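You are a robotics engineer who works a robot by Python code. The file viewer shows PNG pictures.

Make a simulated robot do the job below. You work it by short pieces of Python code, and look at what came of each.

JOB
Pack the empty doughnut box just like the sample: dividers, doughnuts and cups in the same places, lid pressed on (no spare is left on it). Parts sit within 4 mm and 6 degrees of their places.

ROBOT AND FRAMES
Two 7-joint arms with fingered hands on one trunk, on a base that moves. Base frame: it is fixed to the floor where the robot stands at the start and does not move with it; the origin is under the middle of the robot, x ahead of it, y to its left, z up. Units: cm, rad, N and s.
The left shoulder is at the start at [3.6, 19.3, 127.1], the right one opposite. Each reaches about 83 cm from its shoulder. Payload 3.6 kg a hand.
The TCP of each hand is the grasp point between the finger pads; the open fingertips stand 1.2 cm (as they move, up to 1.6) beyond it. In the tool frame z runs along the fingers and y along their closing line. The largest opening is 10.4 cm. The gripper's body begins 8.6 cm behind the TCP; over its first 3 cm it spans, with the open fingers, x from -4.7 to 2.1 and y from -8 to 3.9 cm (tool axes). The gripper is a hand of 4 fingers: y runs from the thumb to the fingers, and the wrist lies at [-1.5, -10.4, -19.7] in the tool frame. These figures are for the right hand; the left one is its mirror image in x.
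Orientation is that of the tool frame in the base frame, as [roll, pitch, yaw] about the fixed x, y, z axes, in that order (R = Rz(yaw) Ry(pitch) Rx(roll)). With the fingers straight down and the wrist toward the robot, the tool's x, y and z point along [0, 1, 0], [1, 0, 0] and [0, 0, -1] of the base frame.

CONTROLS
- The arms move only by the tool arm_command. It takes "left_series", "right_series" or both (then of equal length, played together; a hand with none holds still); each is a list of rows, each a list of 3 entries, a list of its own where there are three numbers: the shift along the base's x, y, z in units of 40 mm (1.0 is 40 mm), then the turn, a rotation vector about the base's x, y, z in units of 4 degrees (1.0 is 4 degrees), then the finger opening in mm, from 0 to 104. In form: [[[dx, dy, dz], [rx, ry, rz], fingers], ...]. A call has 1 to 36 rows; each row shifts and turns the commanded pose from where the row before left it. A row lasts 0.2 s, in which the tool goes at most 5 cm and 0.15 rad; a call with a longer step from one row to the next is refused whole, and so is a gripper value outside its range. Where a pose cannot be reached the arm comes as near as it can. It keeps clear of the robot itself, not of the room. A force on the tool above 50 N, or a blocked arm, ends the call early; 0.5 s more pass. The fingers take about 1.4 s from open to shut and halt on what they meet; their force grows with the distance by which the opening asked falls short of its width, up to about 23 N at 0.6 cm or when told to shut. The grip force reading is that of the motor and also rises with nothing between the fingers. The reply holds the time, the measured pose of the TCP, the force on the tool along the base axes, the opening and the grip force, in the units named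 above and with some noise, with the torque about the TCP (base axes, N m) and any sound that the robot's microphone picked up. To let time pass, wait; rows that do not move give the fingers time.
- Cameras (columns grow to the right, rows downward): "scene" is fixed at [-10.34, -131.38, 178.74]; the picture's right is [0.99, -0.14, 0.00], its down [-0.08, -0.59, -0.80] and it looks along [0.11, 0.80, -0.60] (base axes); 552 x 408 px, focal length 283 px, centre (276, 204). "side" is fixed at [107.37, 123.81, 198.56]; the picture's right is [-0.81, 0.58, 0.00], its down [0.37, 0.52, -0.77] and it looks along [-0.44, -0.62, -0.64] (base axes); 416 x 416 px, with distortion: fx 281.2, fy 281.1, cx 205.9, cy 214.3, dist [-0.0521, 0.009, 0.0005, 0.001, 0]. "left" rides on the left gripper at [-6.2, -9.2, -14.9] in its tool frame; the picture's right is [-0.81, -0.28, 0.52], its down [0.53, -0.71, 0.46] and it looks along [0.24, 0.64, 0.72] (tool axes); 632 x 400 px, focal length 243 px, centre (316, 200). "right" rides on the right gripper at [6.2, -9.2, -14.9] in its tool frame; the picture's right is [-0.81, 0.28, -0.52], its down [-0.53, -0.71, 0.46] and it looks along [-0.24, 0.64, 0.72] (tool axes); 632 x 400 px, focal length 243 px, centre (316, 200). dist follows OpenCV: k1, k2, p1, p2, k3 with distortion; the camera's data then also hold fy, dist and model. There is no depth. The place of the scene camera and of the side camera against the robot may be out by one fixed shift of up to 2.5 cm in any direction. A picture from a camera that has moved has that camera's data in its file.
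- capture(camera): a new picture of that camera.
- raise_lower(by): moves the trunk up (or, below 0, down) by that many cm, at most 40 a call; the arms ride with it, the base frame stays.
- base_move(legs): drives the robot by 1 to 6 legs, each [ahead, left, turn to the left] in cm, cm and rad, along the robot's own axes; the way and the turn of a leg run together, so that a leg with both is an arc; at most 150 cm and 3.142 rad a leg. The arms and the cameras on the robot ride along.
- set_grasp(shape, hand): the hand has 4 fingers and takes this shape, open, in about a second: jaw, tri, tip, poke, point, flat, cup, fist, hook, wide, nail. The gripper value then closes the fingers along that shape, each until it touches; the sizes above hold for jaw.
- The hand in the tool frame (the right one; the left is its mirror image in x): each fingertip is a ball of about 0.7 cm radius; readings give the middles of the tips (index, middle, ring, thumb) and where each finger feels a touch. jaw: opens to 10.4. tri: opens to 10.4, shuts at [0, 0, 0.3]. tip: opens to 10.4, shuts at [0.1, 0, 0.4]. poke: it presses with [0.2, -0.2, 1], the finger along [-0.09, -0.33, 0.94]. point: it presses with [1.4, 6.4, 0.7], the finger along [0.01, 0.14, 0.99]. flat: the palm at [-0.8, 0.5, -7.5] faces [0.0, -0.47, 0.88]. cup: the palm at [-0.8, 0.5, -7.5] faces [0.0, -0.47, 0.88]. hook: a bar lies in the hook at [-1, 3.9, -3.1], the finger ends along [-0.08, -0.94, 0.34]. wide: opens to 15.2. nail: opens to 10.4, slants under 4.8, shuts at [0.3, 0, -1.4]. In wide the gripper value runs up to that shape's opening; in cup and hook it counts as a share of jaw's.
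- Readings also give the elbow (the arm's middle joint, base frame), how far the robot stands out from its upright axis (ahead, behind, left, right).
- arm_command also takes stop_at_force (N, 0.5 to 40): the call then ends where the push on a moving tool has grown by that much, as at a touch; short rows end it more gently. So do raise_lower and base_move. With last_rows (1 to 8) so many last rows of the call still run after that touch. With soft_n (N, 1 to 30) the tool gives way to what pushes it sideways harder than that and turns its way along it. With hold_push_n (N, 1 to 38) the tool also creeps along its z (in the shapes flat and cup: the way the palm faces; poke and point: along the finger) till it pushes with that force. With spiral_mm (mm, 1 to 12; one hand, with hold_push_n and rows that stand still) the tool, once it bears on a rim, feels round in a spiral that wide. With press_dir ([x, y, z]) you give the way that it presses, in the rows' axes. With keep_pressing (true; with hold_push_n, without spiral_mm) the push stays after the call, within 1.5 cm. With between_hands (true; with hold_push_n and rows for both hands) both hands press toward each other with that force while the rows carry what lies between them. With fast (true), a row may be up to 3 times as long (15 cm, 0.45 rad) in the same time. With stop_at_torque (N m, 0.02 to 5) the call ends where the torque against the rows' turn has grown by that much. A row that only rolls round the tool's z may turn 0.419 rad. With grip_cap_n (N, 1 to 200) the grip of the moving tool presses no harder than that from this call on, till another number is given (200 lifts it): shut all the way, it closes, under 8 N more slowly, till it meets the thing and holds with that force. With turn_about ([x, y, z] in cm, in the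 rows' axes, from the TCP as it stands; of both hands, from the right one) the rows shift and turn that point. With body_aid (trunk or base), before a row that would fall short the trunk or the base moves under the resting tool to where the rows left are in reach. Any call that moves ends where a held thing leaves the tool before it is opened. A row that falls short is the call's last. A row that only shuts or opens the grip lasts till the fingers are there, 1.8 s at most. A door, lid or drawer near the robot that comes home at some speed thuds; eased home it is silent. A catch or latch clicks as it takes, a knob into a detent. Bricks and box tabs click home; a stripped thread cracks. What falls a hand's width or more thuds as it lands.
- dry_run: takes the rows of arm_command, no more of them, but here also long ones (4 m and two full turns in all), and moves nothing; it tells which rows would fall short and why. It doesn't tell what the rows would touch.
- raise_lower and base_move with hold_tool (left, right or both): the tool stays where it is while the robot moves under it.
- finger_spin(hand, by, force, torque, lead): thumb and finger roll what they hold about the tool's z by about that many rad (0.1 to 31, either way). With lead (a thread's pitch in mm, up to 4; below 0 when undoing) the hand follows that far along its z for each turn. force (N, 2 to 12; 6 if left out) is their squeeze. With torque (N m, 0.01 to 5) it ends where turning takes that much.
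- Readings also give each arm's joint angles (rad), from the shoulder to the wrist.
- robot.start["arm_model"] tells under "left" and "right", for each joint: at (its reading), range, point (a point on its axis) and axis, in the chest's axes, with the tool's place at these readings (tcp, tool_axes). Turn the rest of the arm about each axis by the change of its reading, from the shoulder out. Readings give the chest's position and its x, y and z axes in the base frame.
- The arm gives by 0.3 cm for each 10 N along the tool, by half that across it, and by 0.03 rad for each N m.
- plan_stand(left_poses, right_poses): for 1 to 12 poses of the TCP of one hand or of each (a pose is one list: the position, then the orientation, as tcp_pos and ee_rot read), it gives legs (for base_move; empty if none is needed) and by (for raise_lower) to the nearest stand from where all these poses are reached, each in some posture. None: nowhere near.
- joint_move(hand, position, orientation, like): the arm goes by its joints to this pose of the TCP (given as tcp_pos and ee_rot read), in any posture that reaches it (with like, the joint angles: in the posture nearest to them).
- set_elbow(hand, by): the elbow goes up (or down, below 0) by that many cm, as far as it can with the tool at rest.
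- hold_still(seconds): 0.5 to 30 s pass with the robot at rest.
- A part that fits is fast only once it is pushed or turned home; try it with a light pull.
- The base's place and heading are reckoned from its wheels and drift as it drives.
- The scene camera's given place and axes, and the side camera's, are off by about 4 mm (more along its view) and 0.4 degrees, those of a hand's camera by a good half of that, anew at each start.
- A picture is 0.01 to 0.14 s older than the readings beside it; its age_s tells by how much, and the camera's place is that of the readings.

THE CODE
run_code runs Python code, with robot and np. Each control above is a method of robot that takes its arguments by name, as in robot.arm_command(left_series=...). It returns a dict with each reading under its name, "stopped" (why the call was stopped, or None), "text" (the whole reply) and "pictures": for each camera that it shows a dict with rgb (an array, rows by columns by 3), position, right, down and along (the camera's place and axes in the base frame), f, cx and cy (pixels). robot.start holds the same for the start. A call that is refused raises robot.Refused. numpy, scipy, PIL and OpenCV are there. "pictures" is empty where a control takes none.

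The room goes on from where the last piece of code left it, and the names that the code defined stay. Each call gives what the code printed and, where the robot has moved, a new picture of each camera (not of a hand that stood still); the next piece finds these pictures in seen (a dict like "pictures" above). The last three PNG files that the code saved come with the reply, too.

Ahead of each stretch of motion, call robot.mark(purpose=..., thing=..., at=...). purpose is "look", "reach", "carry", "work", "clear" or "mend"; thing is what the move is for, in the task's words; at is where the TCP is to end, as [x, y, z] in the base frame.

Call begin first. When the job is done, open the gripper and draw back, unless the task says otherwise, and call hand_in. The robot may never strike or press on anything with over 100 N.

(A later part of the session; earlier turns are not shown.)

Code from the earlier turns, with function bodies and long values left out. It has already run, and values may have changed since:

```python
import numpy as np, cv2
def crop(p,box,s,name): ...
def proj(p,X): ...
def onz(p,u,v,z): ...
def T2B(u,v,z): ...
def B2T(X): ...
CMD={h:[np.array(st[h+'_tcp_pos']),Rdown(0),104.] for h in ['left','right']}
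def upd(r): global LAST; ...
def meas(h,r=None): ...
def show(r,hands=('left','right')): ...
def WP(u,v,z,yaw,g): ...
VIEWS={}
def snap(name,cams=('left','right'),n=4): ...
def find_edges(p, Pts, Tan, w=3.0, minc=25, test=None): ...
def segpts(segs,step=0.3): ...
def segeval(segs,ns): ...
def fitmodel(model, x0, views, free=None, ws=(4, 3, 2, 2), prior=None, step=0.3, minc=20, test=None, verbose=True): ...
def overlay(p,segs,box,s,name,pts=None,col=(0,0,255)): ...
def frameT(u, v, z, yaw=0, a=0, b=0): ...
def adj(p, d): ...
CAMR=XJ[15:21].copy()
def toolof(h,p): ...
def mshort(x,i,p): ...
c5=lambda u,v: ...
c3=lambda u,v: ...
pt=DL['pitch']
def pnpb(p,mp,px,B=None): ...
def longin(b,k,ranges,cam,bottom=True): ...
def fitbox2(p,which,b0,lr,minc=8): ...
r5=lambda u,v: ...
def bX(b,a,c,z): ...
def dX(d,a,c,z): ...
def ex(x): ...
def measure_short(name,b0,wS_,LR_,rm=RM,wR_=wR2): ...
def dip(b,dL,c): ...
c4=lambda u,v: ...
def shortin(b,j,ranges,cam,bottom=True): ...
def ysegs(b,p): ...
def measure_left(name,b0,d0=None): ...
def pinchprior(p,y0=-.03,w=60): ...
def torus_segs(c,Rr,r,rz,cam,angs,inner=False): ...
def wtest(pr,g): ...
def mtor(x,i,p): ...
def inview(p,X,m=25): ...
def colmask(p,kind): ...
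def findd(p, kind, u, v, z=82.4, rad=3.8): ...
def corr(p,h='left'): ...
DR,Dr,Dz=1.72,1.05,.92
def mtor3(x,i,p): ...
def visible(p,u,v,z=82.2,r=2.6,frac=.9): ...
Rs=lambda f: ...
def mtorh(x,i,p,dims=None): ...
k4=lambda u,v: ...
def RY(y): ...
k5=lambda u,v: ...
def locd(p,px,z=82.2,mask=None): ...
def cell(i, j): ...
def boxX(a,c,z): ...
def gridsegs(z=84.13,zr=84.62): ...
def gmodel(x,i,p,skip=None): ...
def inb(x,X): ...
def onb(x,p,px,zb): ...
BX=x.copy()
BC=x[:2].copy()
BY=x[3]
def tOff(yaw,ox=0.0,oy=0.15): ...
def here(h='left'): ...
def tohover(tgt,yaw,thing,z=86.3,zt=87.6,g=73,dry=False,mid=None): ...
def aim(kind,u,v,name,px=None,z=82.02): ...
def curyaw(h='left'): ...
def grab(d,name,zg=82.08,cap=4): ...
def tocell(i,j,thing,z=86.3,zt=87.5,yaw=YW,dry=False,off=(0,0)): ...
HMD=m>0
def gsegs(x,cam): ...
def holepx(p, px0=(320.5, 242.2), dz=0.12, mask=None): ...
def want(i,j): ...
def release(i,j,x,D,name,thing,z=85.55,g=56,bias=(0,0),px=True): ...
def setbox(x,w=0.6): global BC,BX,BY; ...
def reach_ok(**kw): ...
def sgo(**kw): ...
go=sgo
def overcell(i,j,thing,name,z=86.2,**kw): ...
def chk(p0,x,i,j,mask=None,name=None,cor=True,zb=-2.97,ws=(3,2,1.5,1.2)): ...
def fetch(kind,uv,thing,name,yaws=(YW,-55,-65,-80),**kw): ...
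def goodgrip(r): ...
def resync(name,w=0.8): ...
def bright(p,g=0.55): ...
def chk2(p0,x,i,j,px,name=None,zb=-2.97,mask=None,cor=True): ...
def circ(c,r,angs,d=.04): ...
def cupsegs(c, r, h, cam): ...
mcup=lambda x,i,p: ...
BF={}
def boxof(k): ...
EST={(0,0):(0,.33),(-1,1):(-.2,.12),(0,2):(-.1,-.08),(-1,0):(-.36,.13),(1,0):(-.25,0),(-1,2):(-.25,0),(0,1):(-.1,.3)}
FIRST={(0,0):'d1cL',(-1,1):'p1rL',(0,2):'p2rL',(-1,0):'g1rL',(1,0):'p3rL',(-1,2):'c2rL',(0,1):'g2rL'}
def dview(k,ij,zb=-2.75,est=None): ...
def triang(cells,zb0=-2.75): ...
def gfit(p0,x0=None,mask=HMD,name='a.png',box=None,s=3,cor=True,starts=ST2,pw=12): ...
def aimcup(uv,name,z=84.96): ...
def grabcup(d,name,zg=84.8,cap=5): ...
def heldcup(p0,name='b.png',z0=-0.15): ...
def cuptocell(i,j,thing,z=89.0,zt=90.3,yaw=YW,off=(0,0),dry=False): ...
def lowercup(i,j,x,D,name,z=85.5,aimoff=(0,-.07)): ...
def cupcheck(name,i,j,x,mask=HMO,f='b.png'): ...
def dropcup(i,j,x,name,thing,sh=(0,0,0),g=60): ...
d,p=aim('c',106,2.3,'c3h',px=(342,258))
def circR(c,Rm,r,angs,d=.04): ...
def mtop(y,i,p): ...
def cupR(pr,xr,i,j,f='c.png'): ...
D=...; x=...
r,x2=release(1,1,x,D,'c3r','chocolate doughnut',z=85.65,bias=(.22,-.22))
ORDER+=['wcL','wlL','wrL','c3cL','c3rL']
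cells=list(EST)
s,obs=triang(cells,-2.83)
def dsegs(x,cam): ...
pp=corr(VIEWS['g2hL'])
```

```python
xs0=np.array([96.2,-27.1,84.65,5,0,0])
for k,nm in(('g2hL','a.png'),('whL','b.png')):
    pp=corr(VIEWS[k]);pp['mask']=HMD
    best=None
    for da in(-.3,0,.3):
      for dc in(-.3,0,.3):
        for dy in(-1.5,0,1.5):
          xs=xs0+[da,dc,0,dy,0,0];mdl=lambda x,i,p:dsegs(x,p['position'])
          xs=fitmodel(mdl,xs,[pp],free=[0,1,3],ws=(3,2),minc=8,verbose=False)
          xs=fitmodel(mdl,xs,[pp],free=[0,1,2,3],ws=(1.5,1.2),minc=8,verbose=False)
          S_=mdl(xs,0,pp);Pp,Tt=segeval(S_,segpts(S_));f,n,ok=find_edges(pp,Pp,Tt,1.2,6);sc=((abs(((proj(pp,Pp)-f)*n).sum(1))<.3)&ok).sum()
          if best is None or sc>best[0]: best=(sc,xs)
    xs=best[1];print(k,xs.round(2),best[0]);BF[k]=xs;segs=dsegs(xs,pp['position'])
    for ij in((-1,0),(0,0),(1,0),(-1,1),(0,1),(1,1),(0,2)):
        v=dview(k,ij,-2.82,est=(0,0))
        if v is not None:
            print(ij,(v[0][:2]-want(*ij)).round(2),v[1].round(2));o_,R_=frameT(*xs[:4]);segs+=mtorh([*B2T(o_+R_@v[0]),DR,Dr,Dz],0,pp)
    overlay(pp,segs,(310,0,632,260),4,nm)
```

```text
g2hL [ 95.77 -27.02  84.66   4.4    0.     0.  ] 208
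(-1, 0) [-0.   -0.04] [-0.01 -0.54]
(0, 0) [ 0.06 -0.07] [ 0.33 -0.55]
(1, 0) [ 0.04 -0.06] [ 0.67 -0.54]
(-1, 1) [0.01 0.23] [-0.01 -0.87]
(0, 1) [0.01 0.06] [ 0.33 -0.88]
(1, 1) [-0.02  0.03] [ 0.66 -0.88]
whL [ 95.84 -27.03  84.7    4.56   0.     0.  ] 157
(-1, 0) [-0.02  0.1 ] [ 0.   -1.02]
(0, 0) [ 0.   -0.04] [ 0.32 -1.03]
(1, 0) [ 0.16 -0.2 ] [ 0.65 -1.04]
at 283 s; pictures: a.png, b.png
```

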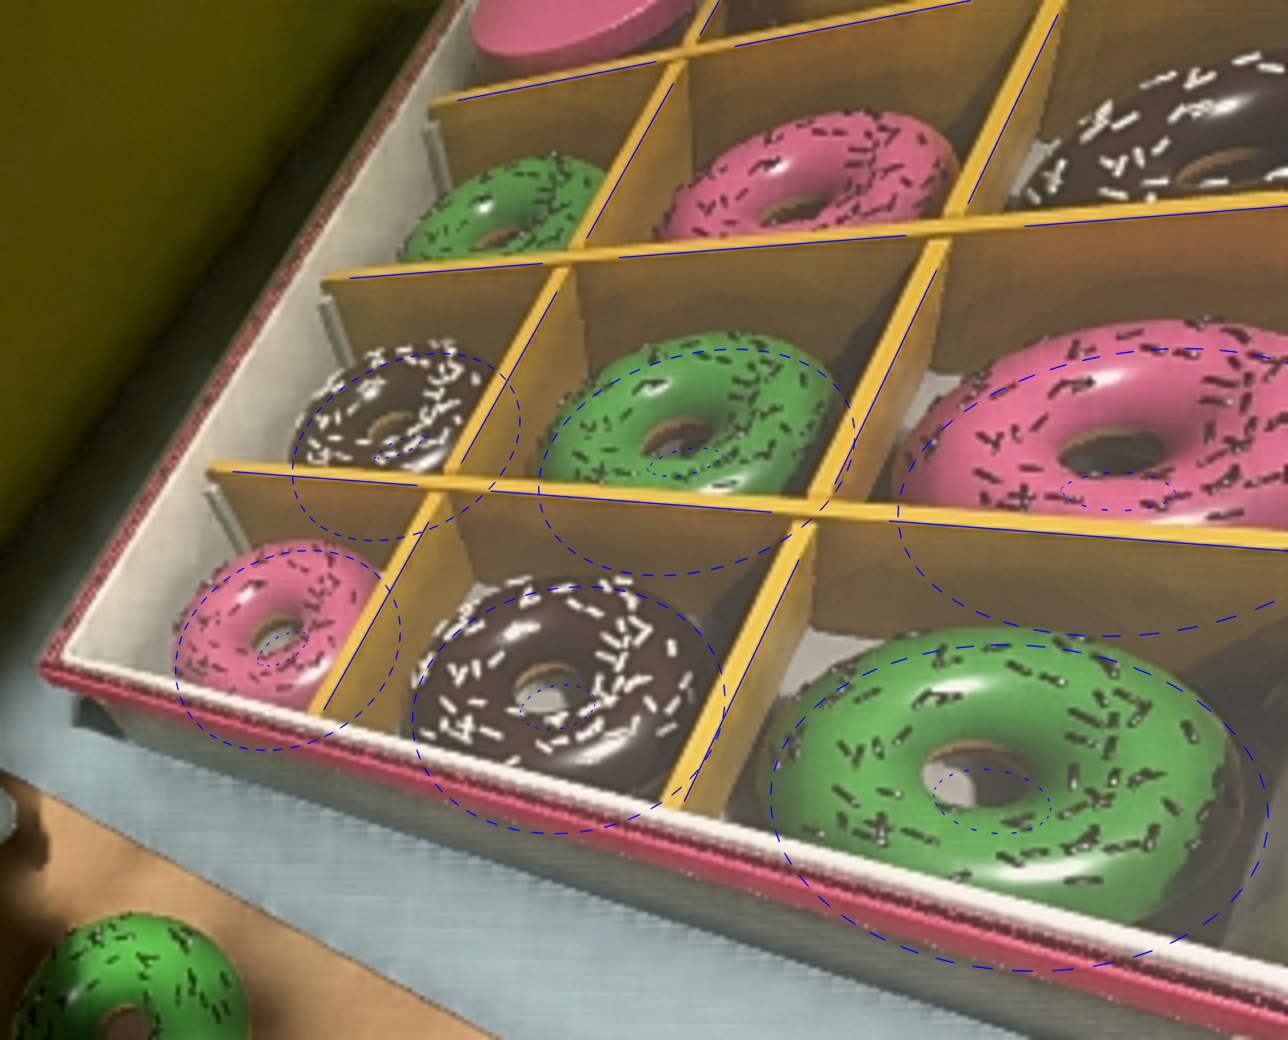

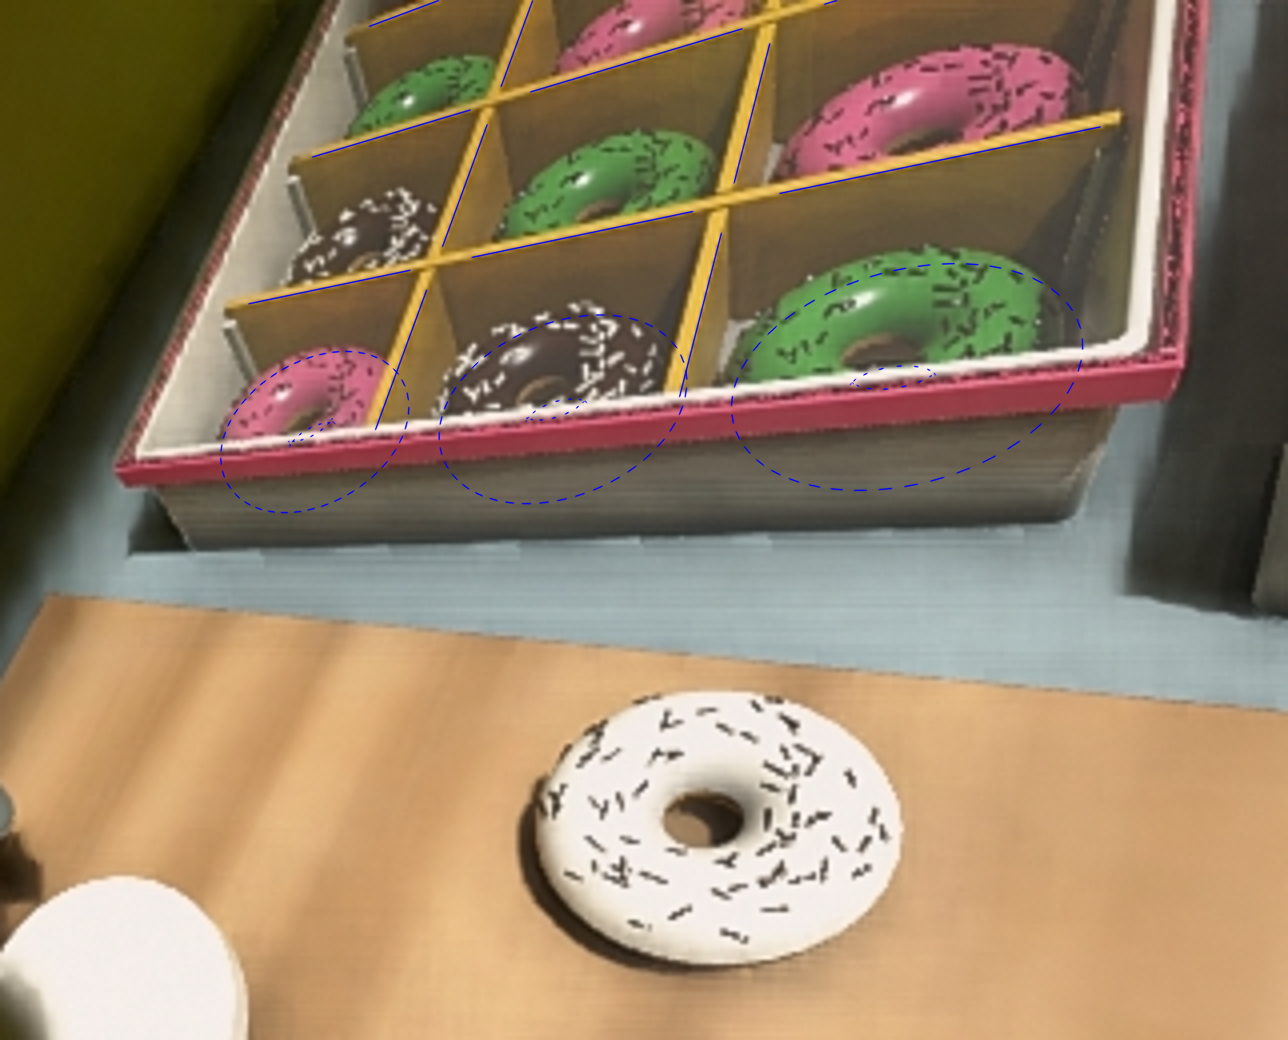

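```python
setbox((x+x2)/2,.4);print(BX.round(2))
def holepos(ij):
    y=np.radians(BY);a,c=want(*ij)+np.array(EST[ij]);return BC+np.array([a*np.cos(y)-c*np.sin(y),a*np.sin(y)+c*np.cos(y)])
h=here();tg=holepos((0,1));yw=-62
robot.mark(purpose='mend',thing='green doughnut, off centre in its cell',at=list(T2B(*tg,83.5)))
r=go(left=[WP(h[0]-.5,h[1],86.6,-46,45),WP((h[0]+tg[0])/2,tg[1],86.7,-54,20),WP(*tg,86.2,yw,3),WP(*tg,85.0,yw,3)],n=8,tail=1)
print(r['left_fingertips'])
def lookhole(ij,name):
    o=snap(name,n=1);x,p=gfit(o['left'],mask=HMC,name=None);t,R=toolof('left',o['left'])
    tb=inb(x,t);print('tcp off',(tb-np.r_[want(*ij),0]).round(2),'doughnut est',np.round(EST[ij],2))
    crop(bright(o['left'],.7),(230,150,430,330),5,'a.png');return x,tb
m=np.zeros((400,632),np.uint8)
cv2.fillPoly(m,[np.array([(0,125),(80,155),(150,142),(235,124),(275,140),(305,175),(335,235),(335,275),(305,300),(270,305),(225,262),(190,310),(140,345),(105,400),(0,400)])],1);HMC=m>0
x,tb=lookhole((0,1),'n1')
crop(VIEWS['n1R'],(30,0,230,140),5,'b.png')
```

```text
[ 72.74 -26.03  84.67  -0.94   0.15   0.07]
t 284.7 stopped: None
  left T [ 72.67 -22.38  85.06] yaw -61.94 zax [ 0.004  0.003 -1.   ] F [ 0.3 -0.3 -0.7] M [-0.01 -0.01  0.01] w 0.29 gf 0.0
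  | left joints allow a turn about the tool's z of: [2.094, -2.094]
  | stops so far: 1
[[-0.18, 0.89, 0.41], [0.94, -0.37, -4.68], [2.49, -0.61, -5.53], [0.08, -0.97, 0.26]]
box [ 72.773 -26.006  84.726  -1.068   0.032  -0.006] inl 269 / 337
tcp off [-0.14  0.38  0.29] doughnut est [-0.05  0.34]
at 285 s; pictures: scene, left, side, a.png, b.png
```

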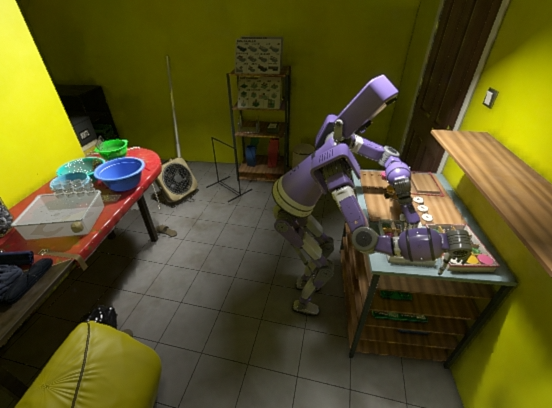

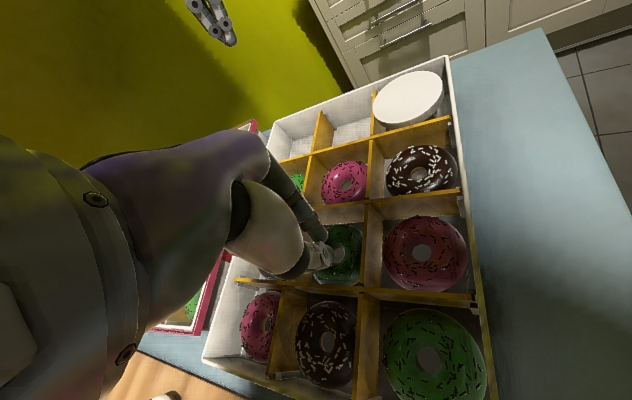

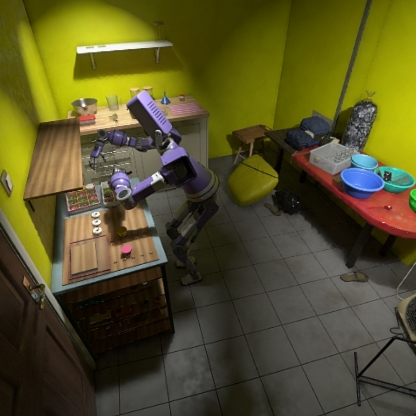

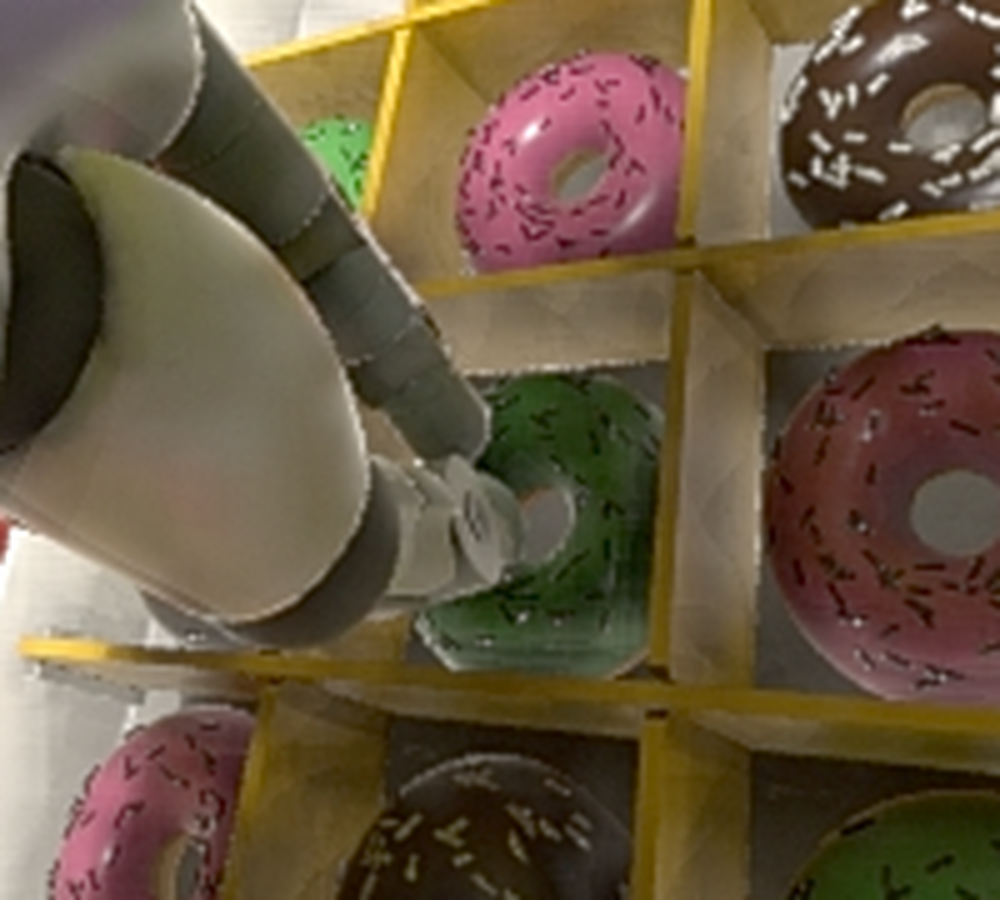

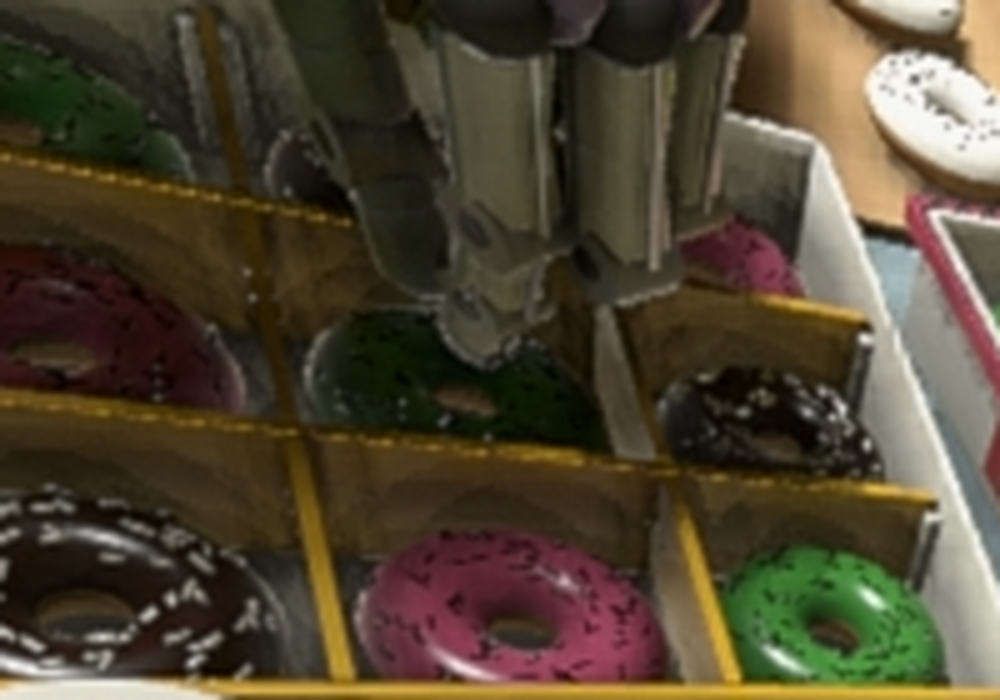

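```python
pr=adj(VIEWS['n1R'],CAMR)
def ray_at_v(p,px,v):
    a=B2T(p['position']);b_=B2T(onz(p,*px,84));return a+(b_-a)*(v-a[1])/(b_[1]-a[1])
for v in(-23,-24,-25): print(ray_at_v(pr,(150,61),v).round(2))
print(ray_at_v(pr,(128,73),-23.4).round(2))
def touchhole(ij,tb,z0=84.0,z1=83.1):
    e=want(*ij)+np.array(EST[ij])-tb[:2];tg=here()[:2]+e;yw=curyaw();g=CMD['left'][2]
    dz=[.4]*int(round((here()[2]-z0)/.4))+[.12]*int(round((z0-z1)/.12))
    rows=[[list(T2B(*(e/2 if k<2 else (0,0)),-d_)/4),[0,0,0],g] for k,d_ in enumerate(dz)]
    r=upd(robot.arm_command(left_series=rows,stop_at_force=1.3))
    show(r,['left'])
    pm,Rm=meas('left');CMD['left'][0]=T2B(*tg,pm[2])
    return r
r=touchhole((0,1),tb)
x,tb=lookhole((0,1),'n1b');crop(VIEWS['n1bR'],(30,0,230,140),5,'b.png')
```

```text
[ 75.1  -23.    85.85]
[ 74.88 -24.    86.64]
[ 74.65 -25.    87.42]
[ 72.97 -23.4   84.15]
t 286.9 stopped: stopped in row 8 (left hand): the force on the tool changed by as much as was asked; the commanded pose now lies on the row's line, as far along as the tool got
  left T [ 72.73 -22.47  83.68] yaw -61.94 zax [ 0.004  0.003 -1.   ] F [-0.3  0.7  0. ] M [0.   0.   0.01] w 0.36 gf 0.1
  | left_touch: [-, -, -, [-0.25, -1.36, 1.18]]
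  | left joints allow a turn about the tool's z of: [1.92, -2.094]
  | stops so far: 1
  | stopped in row 8 (left hand): the force on the tool changed by as much as was asked; the commanded pose now lies on the row's line, as far along as the tool got
box [ 72.563 -26.106  84.652  -0.998  -0.046   0.014] inl 253 / 335
tcp off [-0.04  0.26 -0.94] doughnut est [-0.05  0.34]
at 287 s; pictures: scene, left, side, a.png, b.png
```

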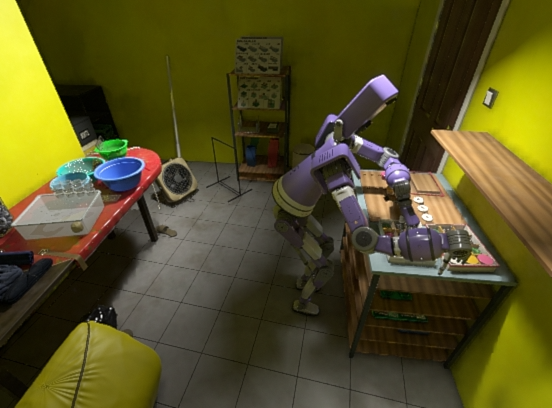

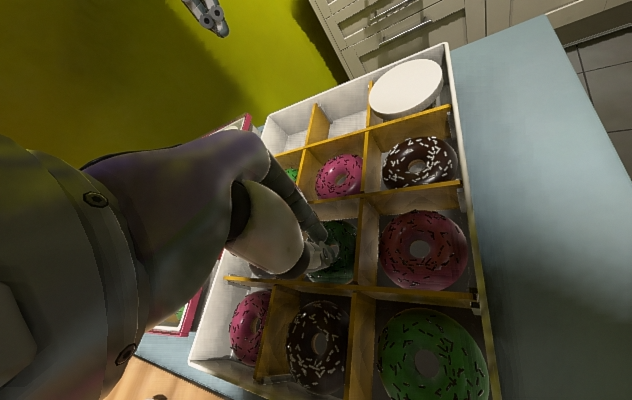

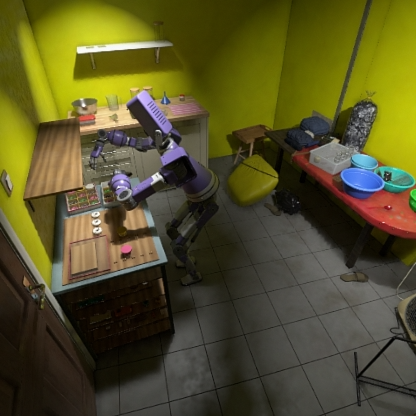

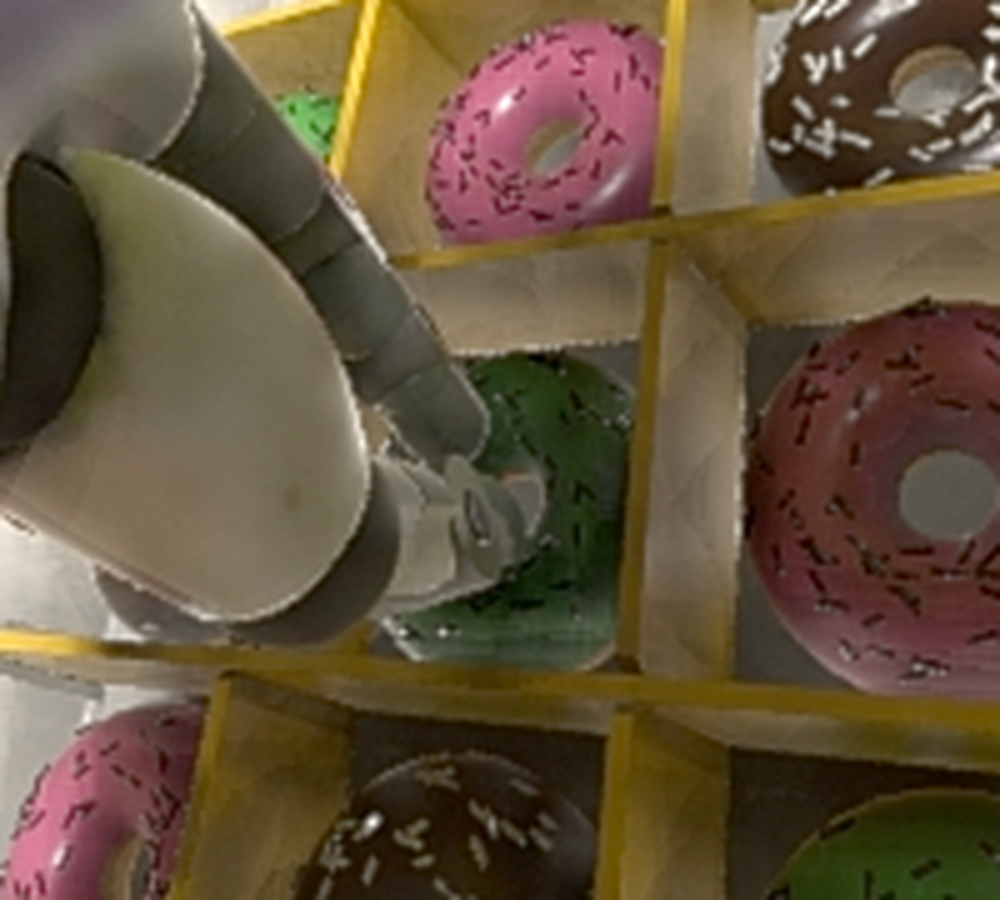

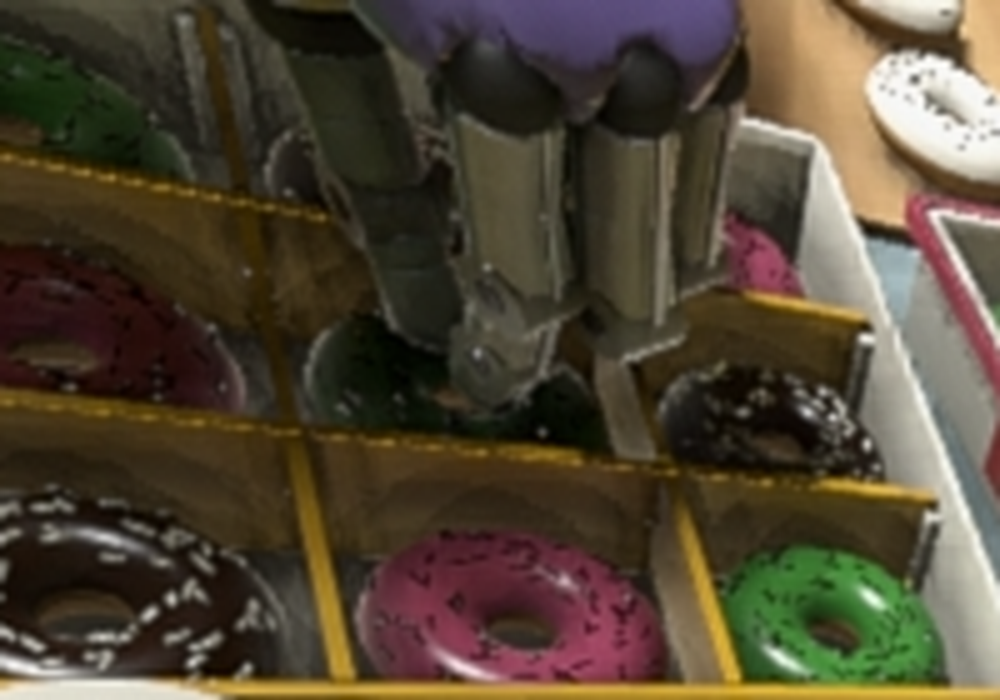

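```python
def drag(ij,dv,push=2):
    g=CMD['left'][2];dB=T2B(dv[0],dv[1],0)
    r=upd(robot.arm_command(left_series=[[[0,0,0],[0,0,0],g]]+[[list(dB/4/3),[0,0,0],g]]*3+[[[0,0,0],[0,0,0],g]],hold_push_n=push))
    show(r,['left']);pm,Rm=meas('left');CMD['left'][0]=np.r_[(CMD['left'][0]+dB)[:2],pm[2]]
    return r
def ringfit(name,ij,x,mask=HMC,f='c.png'):
    p=bright(corr(VIEWS[name]));p['mask']=mask;o_,R_=frameT(*x[:4],*x[4:6]);best=None
    for da in(-.3,-.1,.1,.3):
        for dc in(-.3,-.1,.1,.3):
            y=fitmodel(mtorh,[*B2T(o_+R_@np.r_[want(*ij)+(da,dc),-2.81]),DR,Dr,Dz],[p],free=[0,1],ws=(1.5,1.2),step=.2,minc=6,verbose=False)
            S_=mtorh(y,0,p);Pp,Tt=segeval(S_,segpts(S_,.2));f_,n,ok=find_edges(p,Pp,Tt,1.2,6);sc=((abs(((proj(p,Pp)-f_)*n).sum(1))<.35)&ok).sum()
            if best is None or sc>best[0]: best=(sc,y)
    y=best[1];off=inb(x,T2B(*y[:3]))[:2]-want(*ij);print(ij,'now',off.round(2),'score',best[0])
    if f:
        q=proj(p,T2B(*y[:3])).astype(int);overlay(p,mtorh(y,0,p),(q[0]-55,q[1]-55,q[0]+55,q[1]+55),7,f,pts=[o_+R_@np.r_[want(*ij),-2.81]])
    return off
r=drag((0,1),(0.06,-0.38))
x,tb=lookhole((0,1),'n1c');crop(VIEWS['n1cR'],(30,0,230,140),5,'b.png');ringfit('n1cL',(0,1),x)
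```

```text
t 288.1 stopped: None
  left T [ 72.88 -22.92  83.74] yaw -61.94 zax [ 0.005  0.002 -1.   ] F [ 0.3 -0.1  0.5] M [0. 0. 0.] w 0.36 gf 0.1
  | left_touch: [[-0.42, 1.03, 1.18], -, -, [-0.34, -1.19, 1.24]]
  | left joints allow a turn about the tool's z of: [1.92, -1.92]
  | stops so far: 1
box [ 72.583 -26.128  84.687  -0.992   0.129   0.054] inl 267 / 331
tcp off [ 0.09 -0.05 -1.05] doughnut est [-0.05  0.34]
(0, 1) now [-0.08  0.1 ] score 25
at 288 s; pictures: scene, left, side, a.png, b.png, c.png
```

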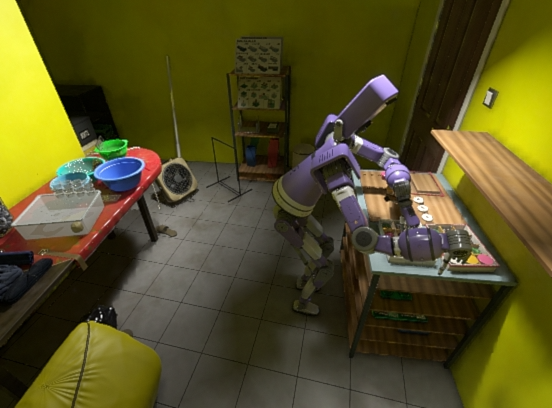

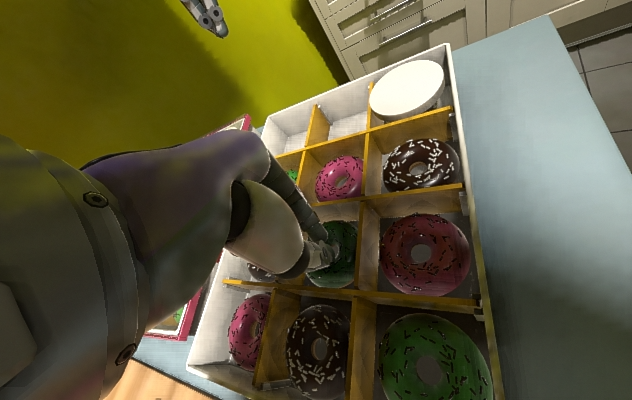

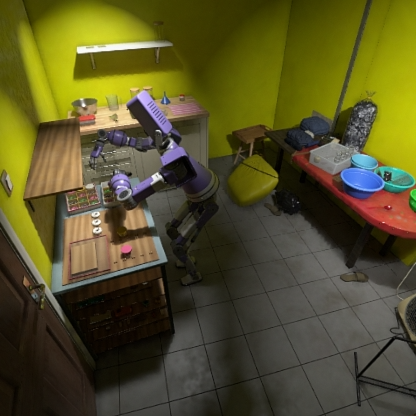

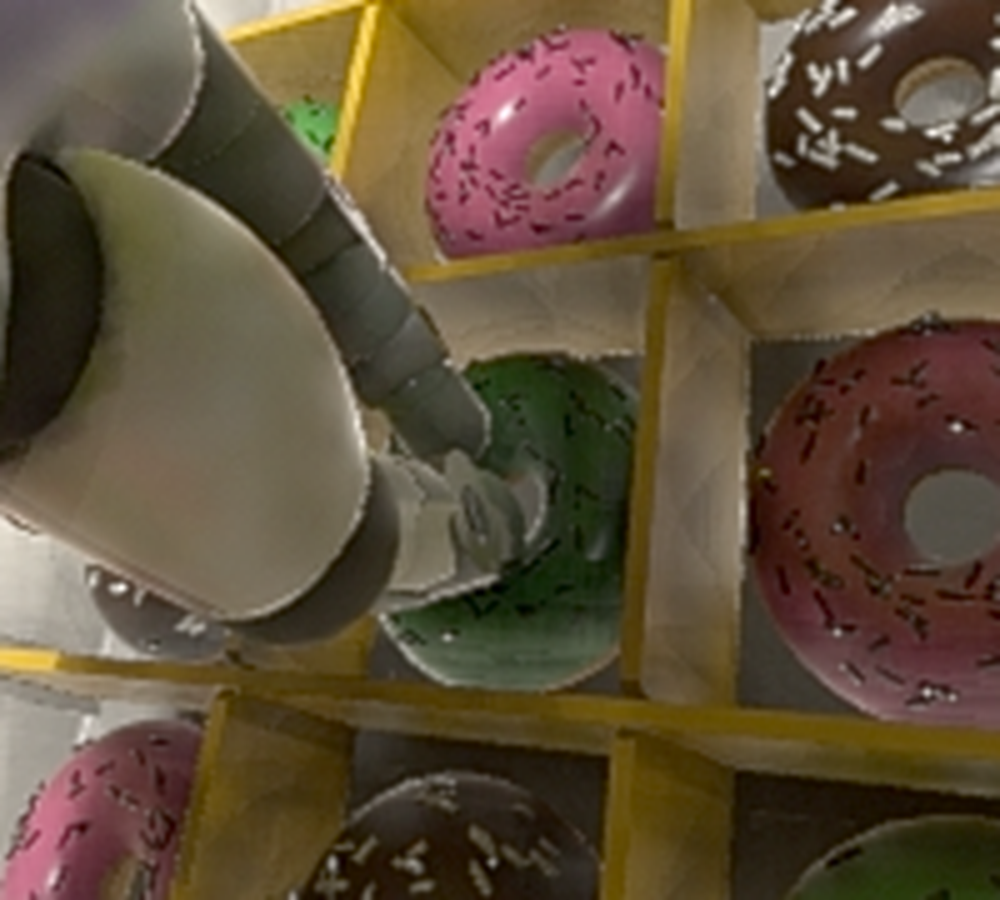

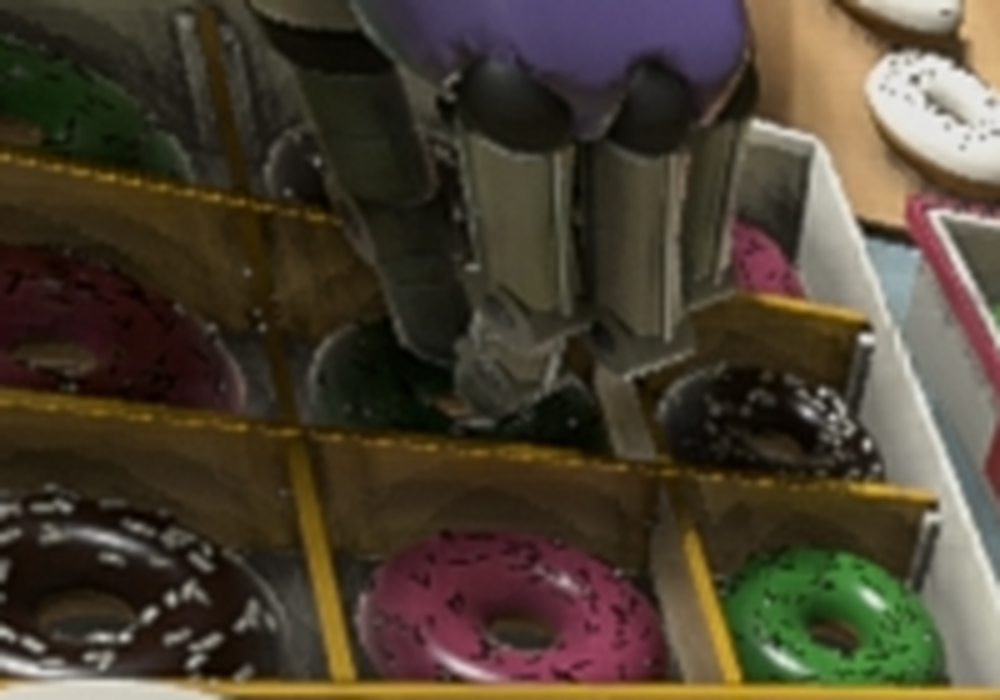

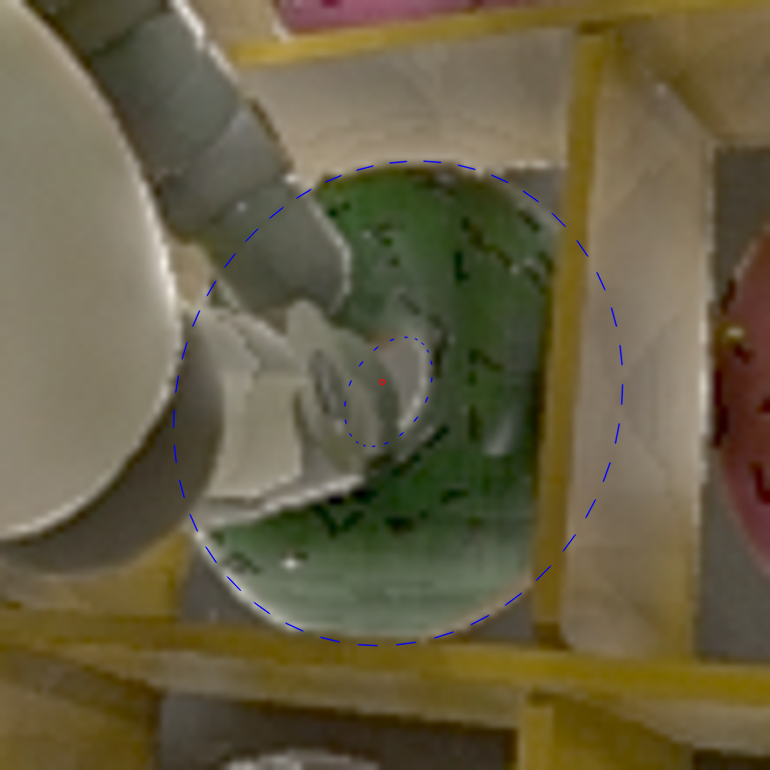

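```python
EST[(0,1)]=(0,.05);setbox(x,.3)
def hop(ij,thing,yw,name):
    h=here();tg=holepos(ij);y0=curyaw();g=CMD['left'][2]
    robot.mark(purpose='mend',thing=thing,at=list(T2B(*tg,83.6)))
    r=go(left=[WP(h[0],h[1],85.3,y0,g),WP(*(h[:2]*.75+tg*.25),86.2,y0*.75+yw*.25,g),WP(*(h[:2]*.2+tg*.8),86.2,yw,g),WP(*tg,85.5,yw,g),WP(*tg,84.6,yw,g)],vmax=2)
    return lookhole(ij,name)
x,tb=hop((0,0),'chocolate doughnut, off centre in its cell',-62,'n2')
if np.abs(tb[:2]-want(0,0)-EST[(0,0)]).max()<.35:
    r=touchhole((0,0),tb,z0=84.15,z1=83.3)
    T_=r.get('left_touch')
    if T_ and any(t is not None and t[2]>.8 for t in T_) and 83.4<B2T(meas('left')[0])[2]<84.0:
        r=drag((0,0),(0.03,-0.36))
        x,tb=lookhole((0,0),'n2c');crop(VIEWS['n2cR'],(30,0,230,140),5,'b.png');ringfit('n2cL',(0,0),x);ringfit('n2cL',(0,1),x,f=None)
```

```text
t 290.0 stopped: None
  left T [ 72.99 -15.91  84.41] yaw -61.94 zax [ 0.005  0.002 -1.   ] F [-0.1  0.1  0.5] M [-0.02 -0.04 -0.02] w 0.23 gf 0.0
  | left joints allow a turn about the tool's z of: [3.316, -2.443]
  | stops so far: 1
box [ 72.687 -25.791  84.663  -1.064  -0.091  -0.053] inl 281 / 367
tcp off [ 0.01  0.04 -0.17] doughnut est [-0.01  0.29]
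t 291.6 stopped: stopped in row 5 (left hand): the force on the tool changed by as much as was asked; the commanded pose now lies on the row's line, as far along as the tool got
  left T [ 72.77 -15.81  83.72] yaw -61.94 zax [ 0.004  0.003 -1.   ] F [-0.7 -0.5  1.5] M [ 0.01 -0.02  0.02] w 0.24 gf 0.1
  | left_touch: [-, -, -, [-0.34, -1.35, 1.18]]
  | left joints allow a turn about the tool's z of: [3.316, -2.443]
  | stops so far: 1
  | stopped in row 5 (left hand): the force on the tool changed by as much as was asked; the commanded pose now lies on the row's line, as far along as the tool got
t 292.8 stopped: None
  left T [ 72.78 -16.12  83.67] yaw -61.94 zax [ 0.004  0.003 -1.   ] F [0.3 0.2 2.3] M [-0.01  0.04  0.  ] w 0.18 gf 0.1
  | left_touch: [-, -, -, [-0.24, -1.18, 1.2]]
  | left joints allow a turn about the tool's z of: [3.316, -2.443]
  | stops so far: 1
box [ 72.588 -26.053  84.567  -1.102  -0.106  -0.044] inl 287 / 374
tcp off [-0.16  0.18 -0.89] doughnut est [-0.01  0.29]
(0, 0) now [0.  0.1] score 24
(0, 1) now [-0.09  0.09] score 41
at 293 s; pictures: scene, left, side, a.png, b.png, c.png
```

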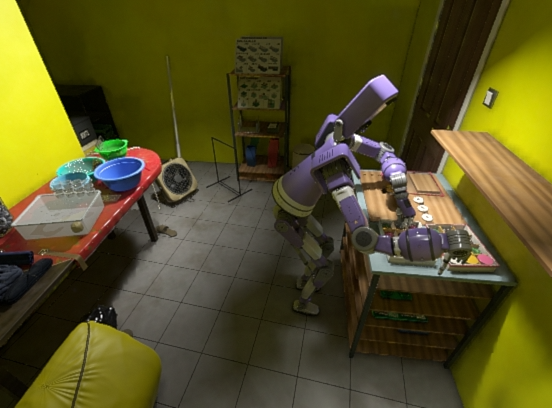

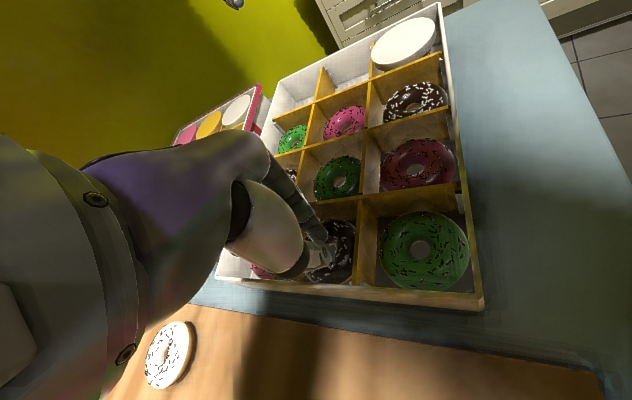

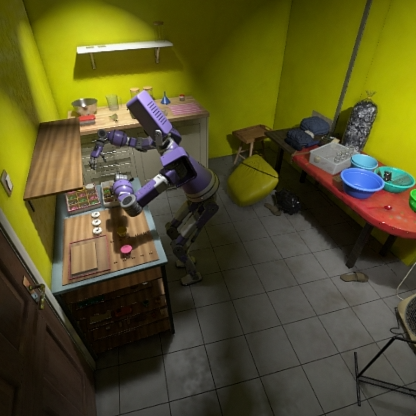

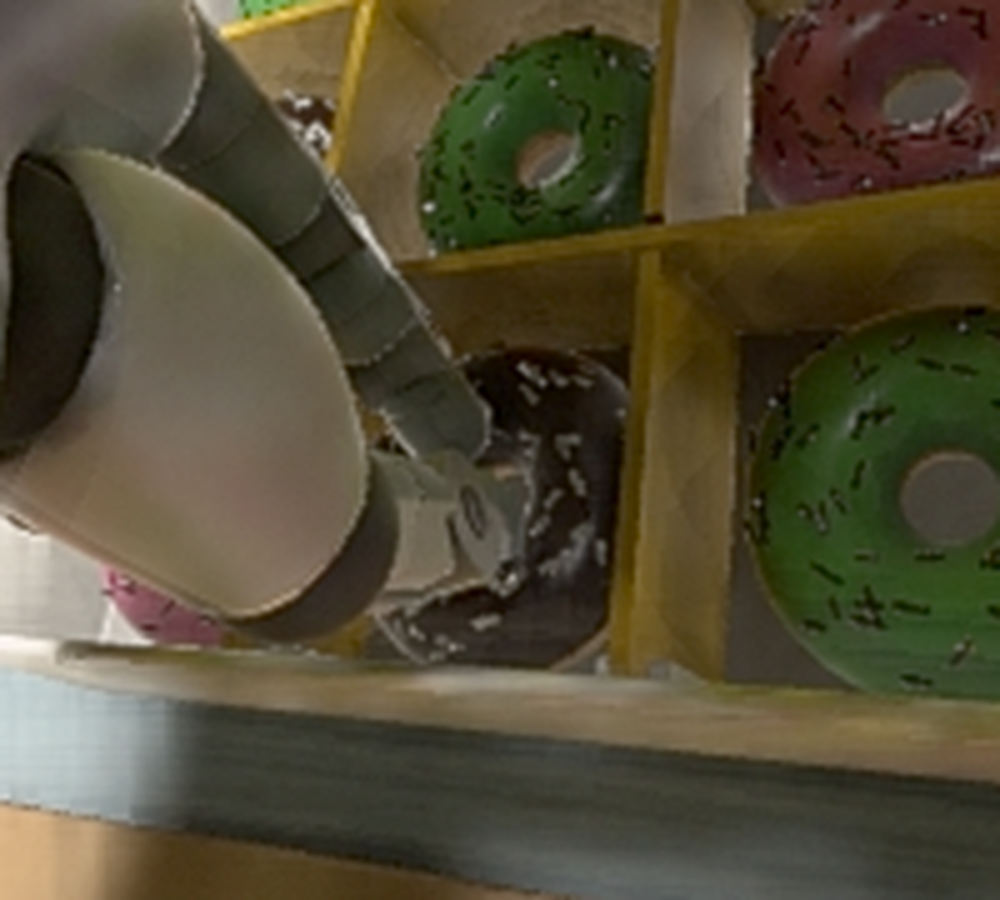

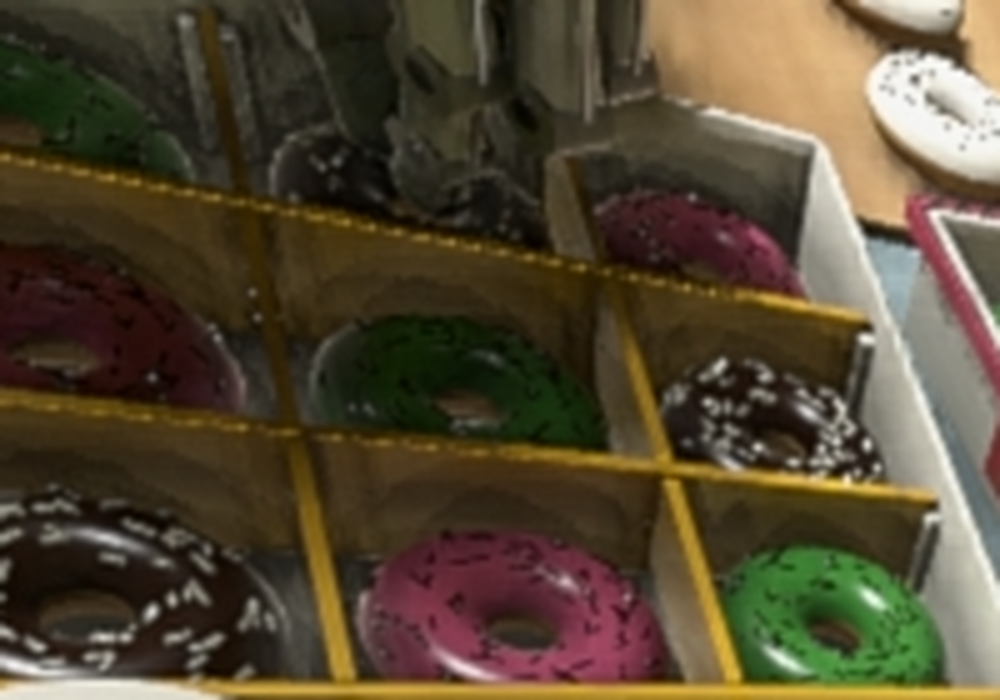

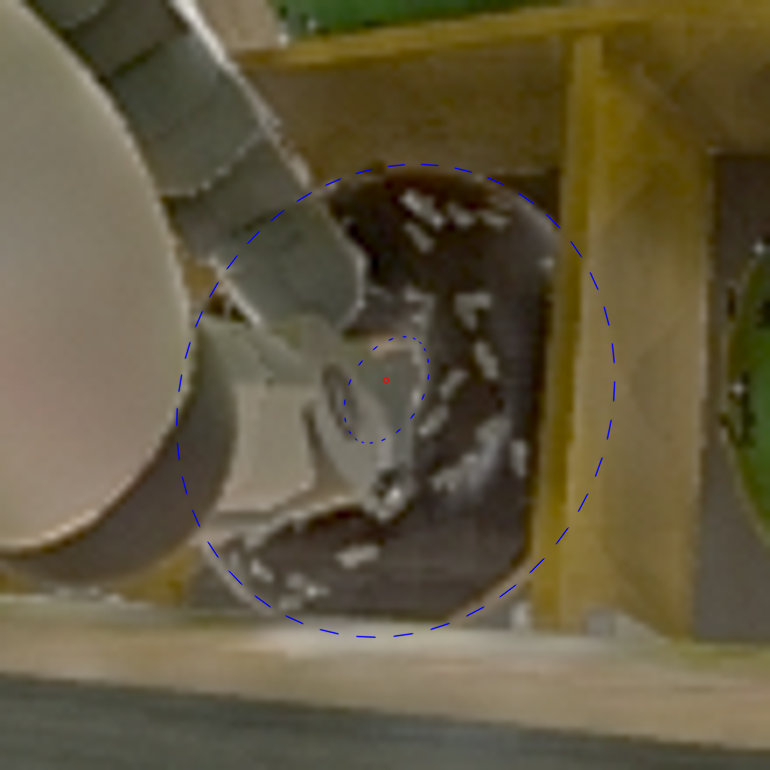

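```python
EST[(0,0)]=(0,.1);EST[(0,1)]=(-.08,.09);setbox(x,.3)
ij=(-1,0)
x,tb=hop(ij,'green doughnut, off centre in its cell',-40,'n3')
if np.abs(tb[:2]-want(*ij)-EST[ij]).max()<.35:
    r=touchhole(ij,tb+np.array([-.06,.06,0]),z0=84.15,z1=83.3)
    T_=r.get('left_touch')
    if T_ and any(t is not None and t[2]>.8 for t in T_) and 83.4<B2T(meas('left')[0])[2]<84.0:
        r=drag(ij,(0.42,-0.14))
        x,tb=lookhole(ij,'n3c');crop(VIEWS['n3cR'],(0,0,200,140),5,'b.png');ringfit('n3cL',ij,x)
```

```text
t 294.8 stopped: None
  left T [ 65.85 -16.25  84.76] yaw -39.99 zax [ 0.002  0.003 -1.   ] F [ 0.2  0.1 -1.1] M [-0.01  0.01 -0.01] w 0.18 gf 0.1
  | left joints allow a turn about the tool's z of: [4.014, -1.745]
  | stops so far: 1
box [ 72.631 -26.058  84.598  -1.061   0.021   0.086] inl 284 / 336
tcp off [-0.59 -0.04  0.03] doughnut est [-0.34  0.11]
t 296.8 stopped: stopped in row 8 (left hand): the force on the tool changed by as much as was asked; the commanded pose now lies on the row's line, as far along as the tool got
  left T [ 66.13 -15.98  83.72] yaw -39.99 zax [ 0.001  0.005 -1.   ] F [-0.4  0.6  0.5] M [ 0.01 -0.02  0.03] w 0.31 gf 0.1
  | left_touch: [-, -, -, [-0.2, -1.16, 1.21]]
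  | left joints allow a turn about the tool's z of: [4.014, -0.698]
  | stops so far: 1
  | stopped in row 8 (left hand): the force on the tool changed by as much as was asked; the commanded pose now lies on the row's line, as far along as the tool got
t 298.4 stopped: None
  left T [ 66.74 -16.18  83.64] yaw -39.99 zax [ 0.002  0.003 -1.   ] F [-0.8 -0.2  0.4] M [0.02 0.04 0.03] w 0.34 gf 0.1
  | left_touch: [[-0.06, 0.87, 1.14], -, -, [0.06, -1.17, 1.13]]
  | left joints allow a turn about the tool's z of: [4.014, -0.698]
  | stops so far: 1
box [ 72.708 -26.013  84.778  -1.097  -0.002   0.056] inl 276 / 341
tcp off [ 0.25 -0.   -1.03] doughnut est [-0.34  0.11]
(-1, 0) now [-0.04 -0.07] score 31
at 299 s; pictures: scene, left, side, a.png, b.png, c.png
```

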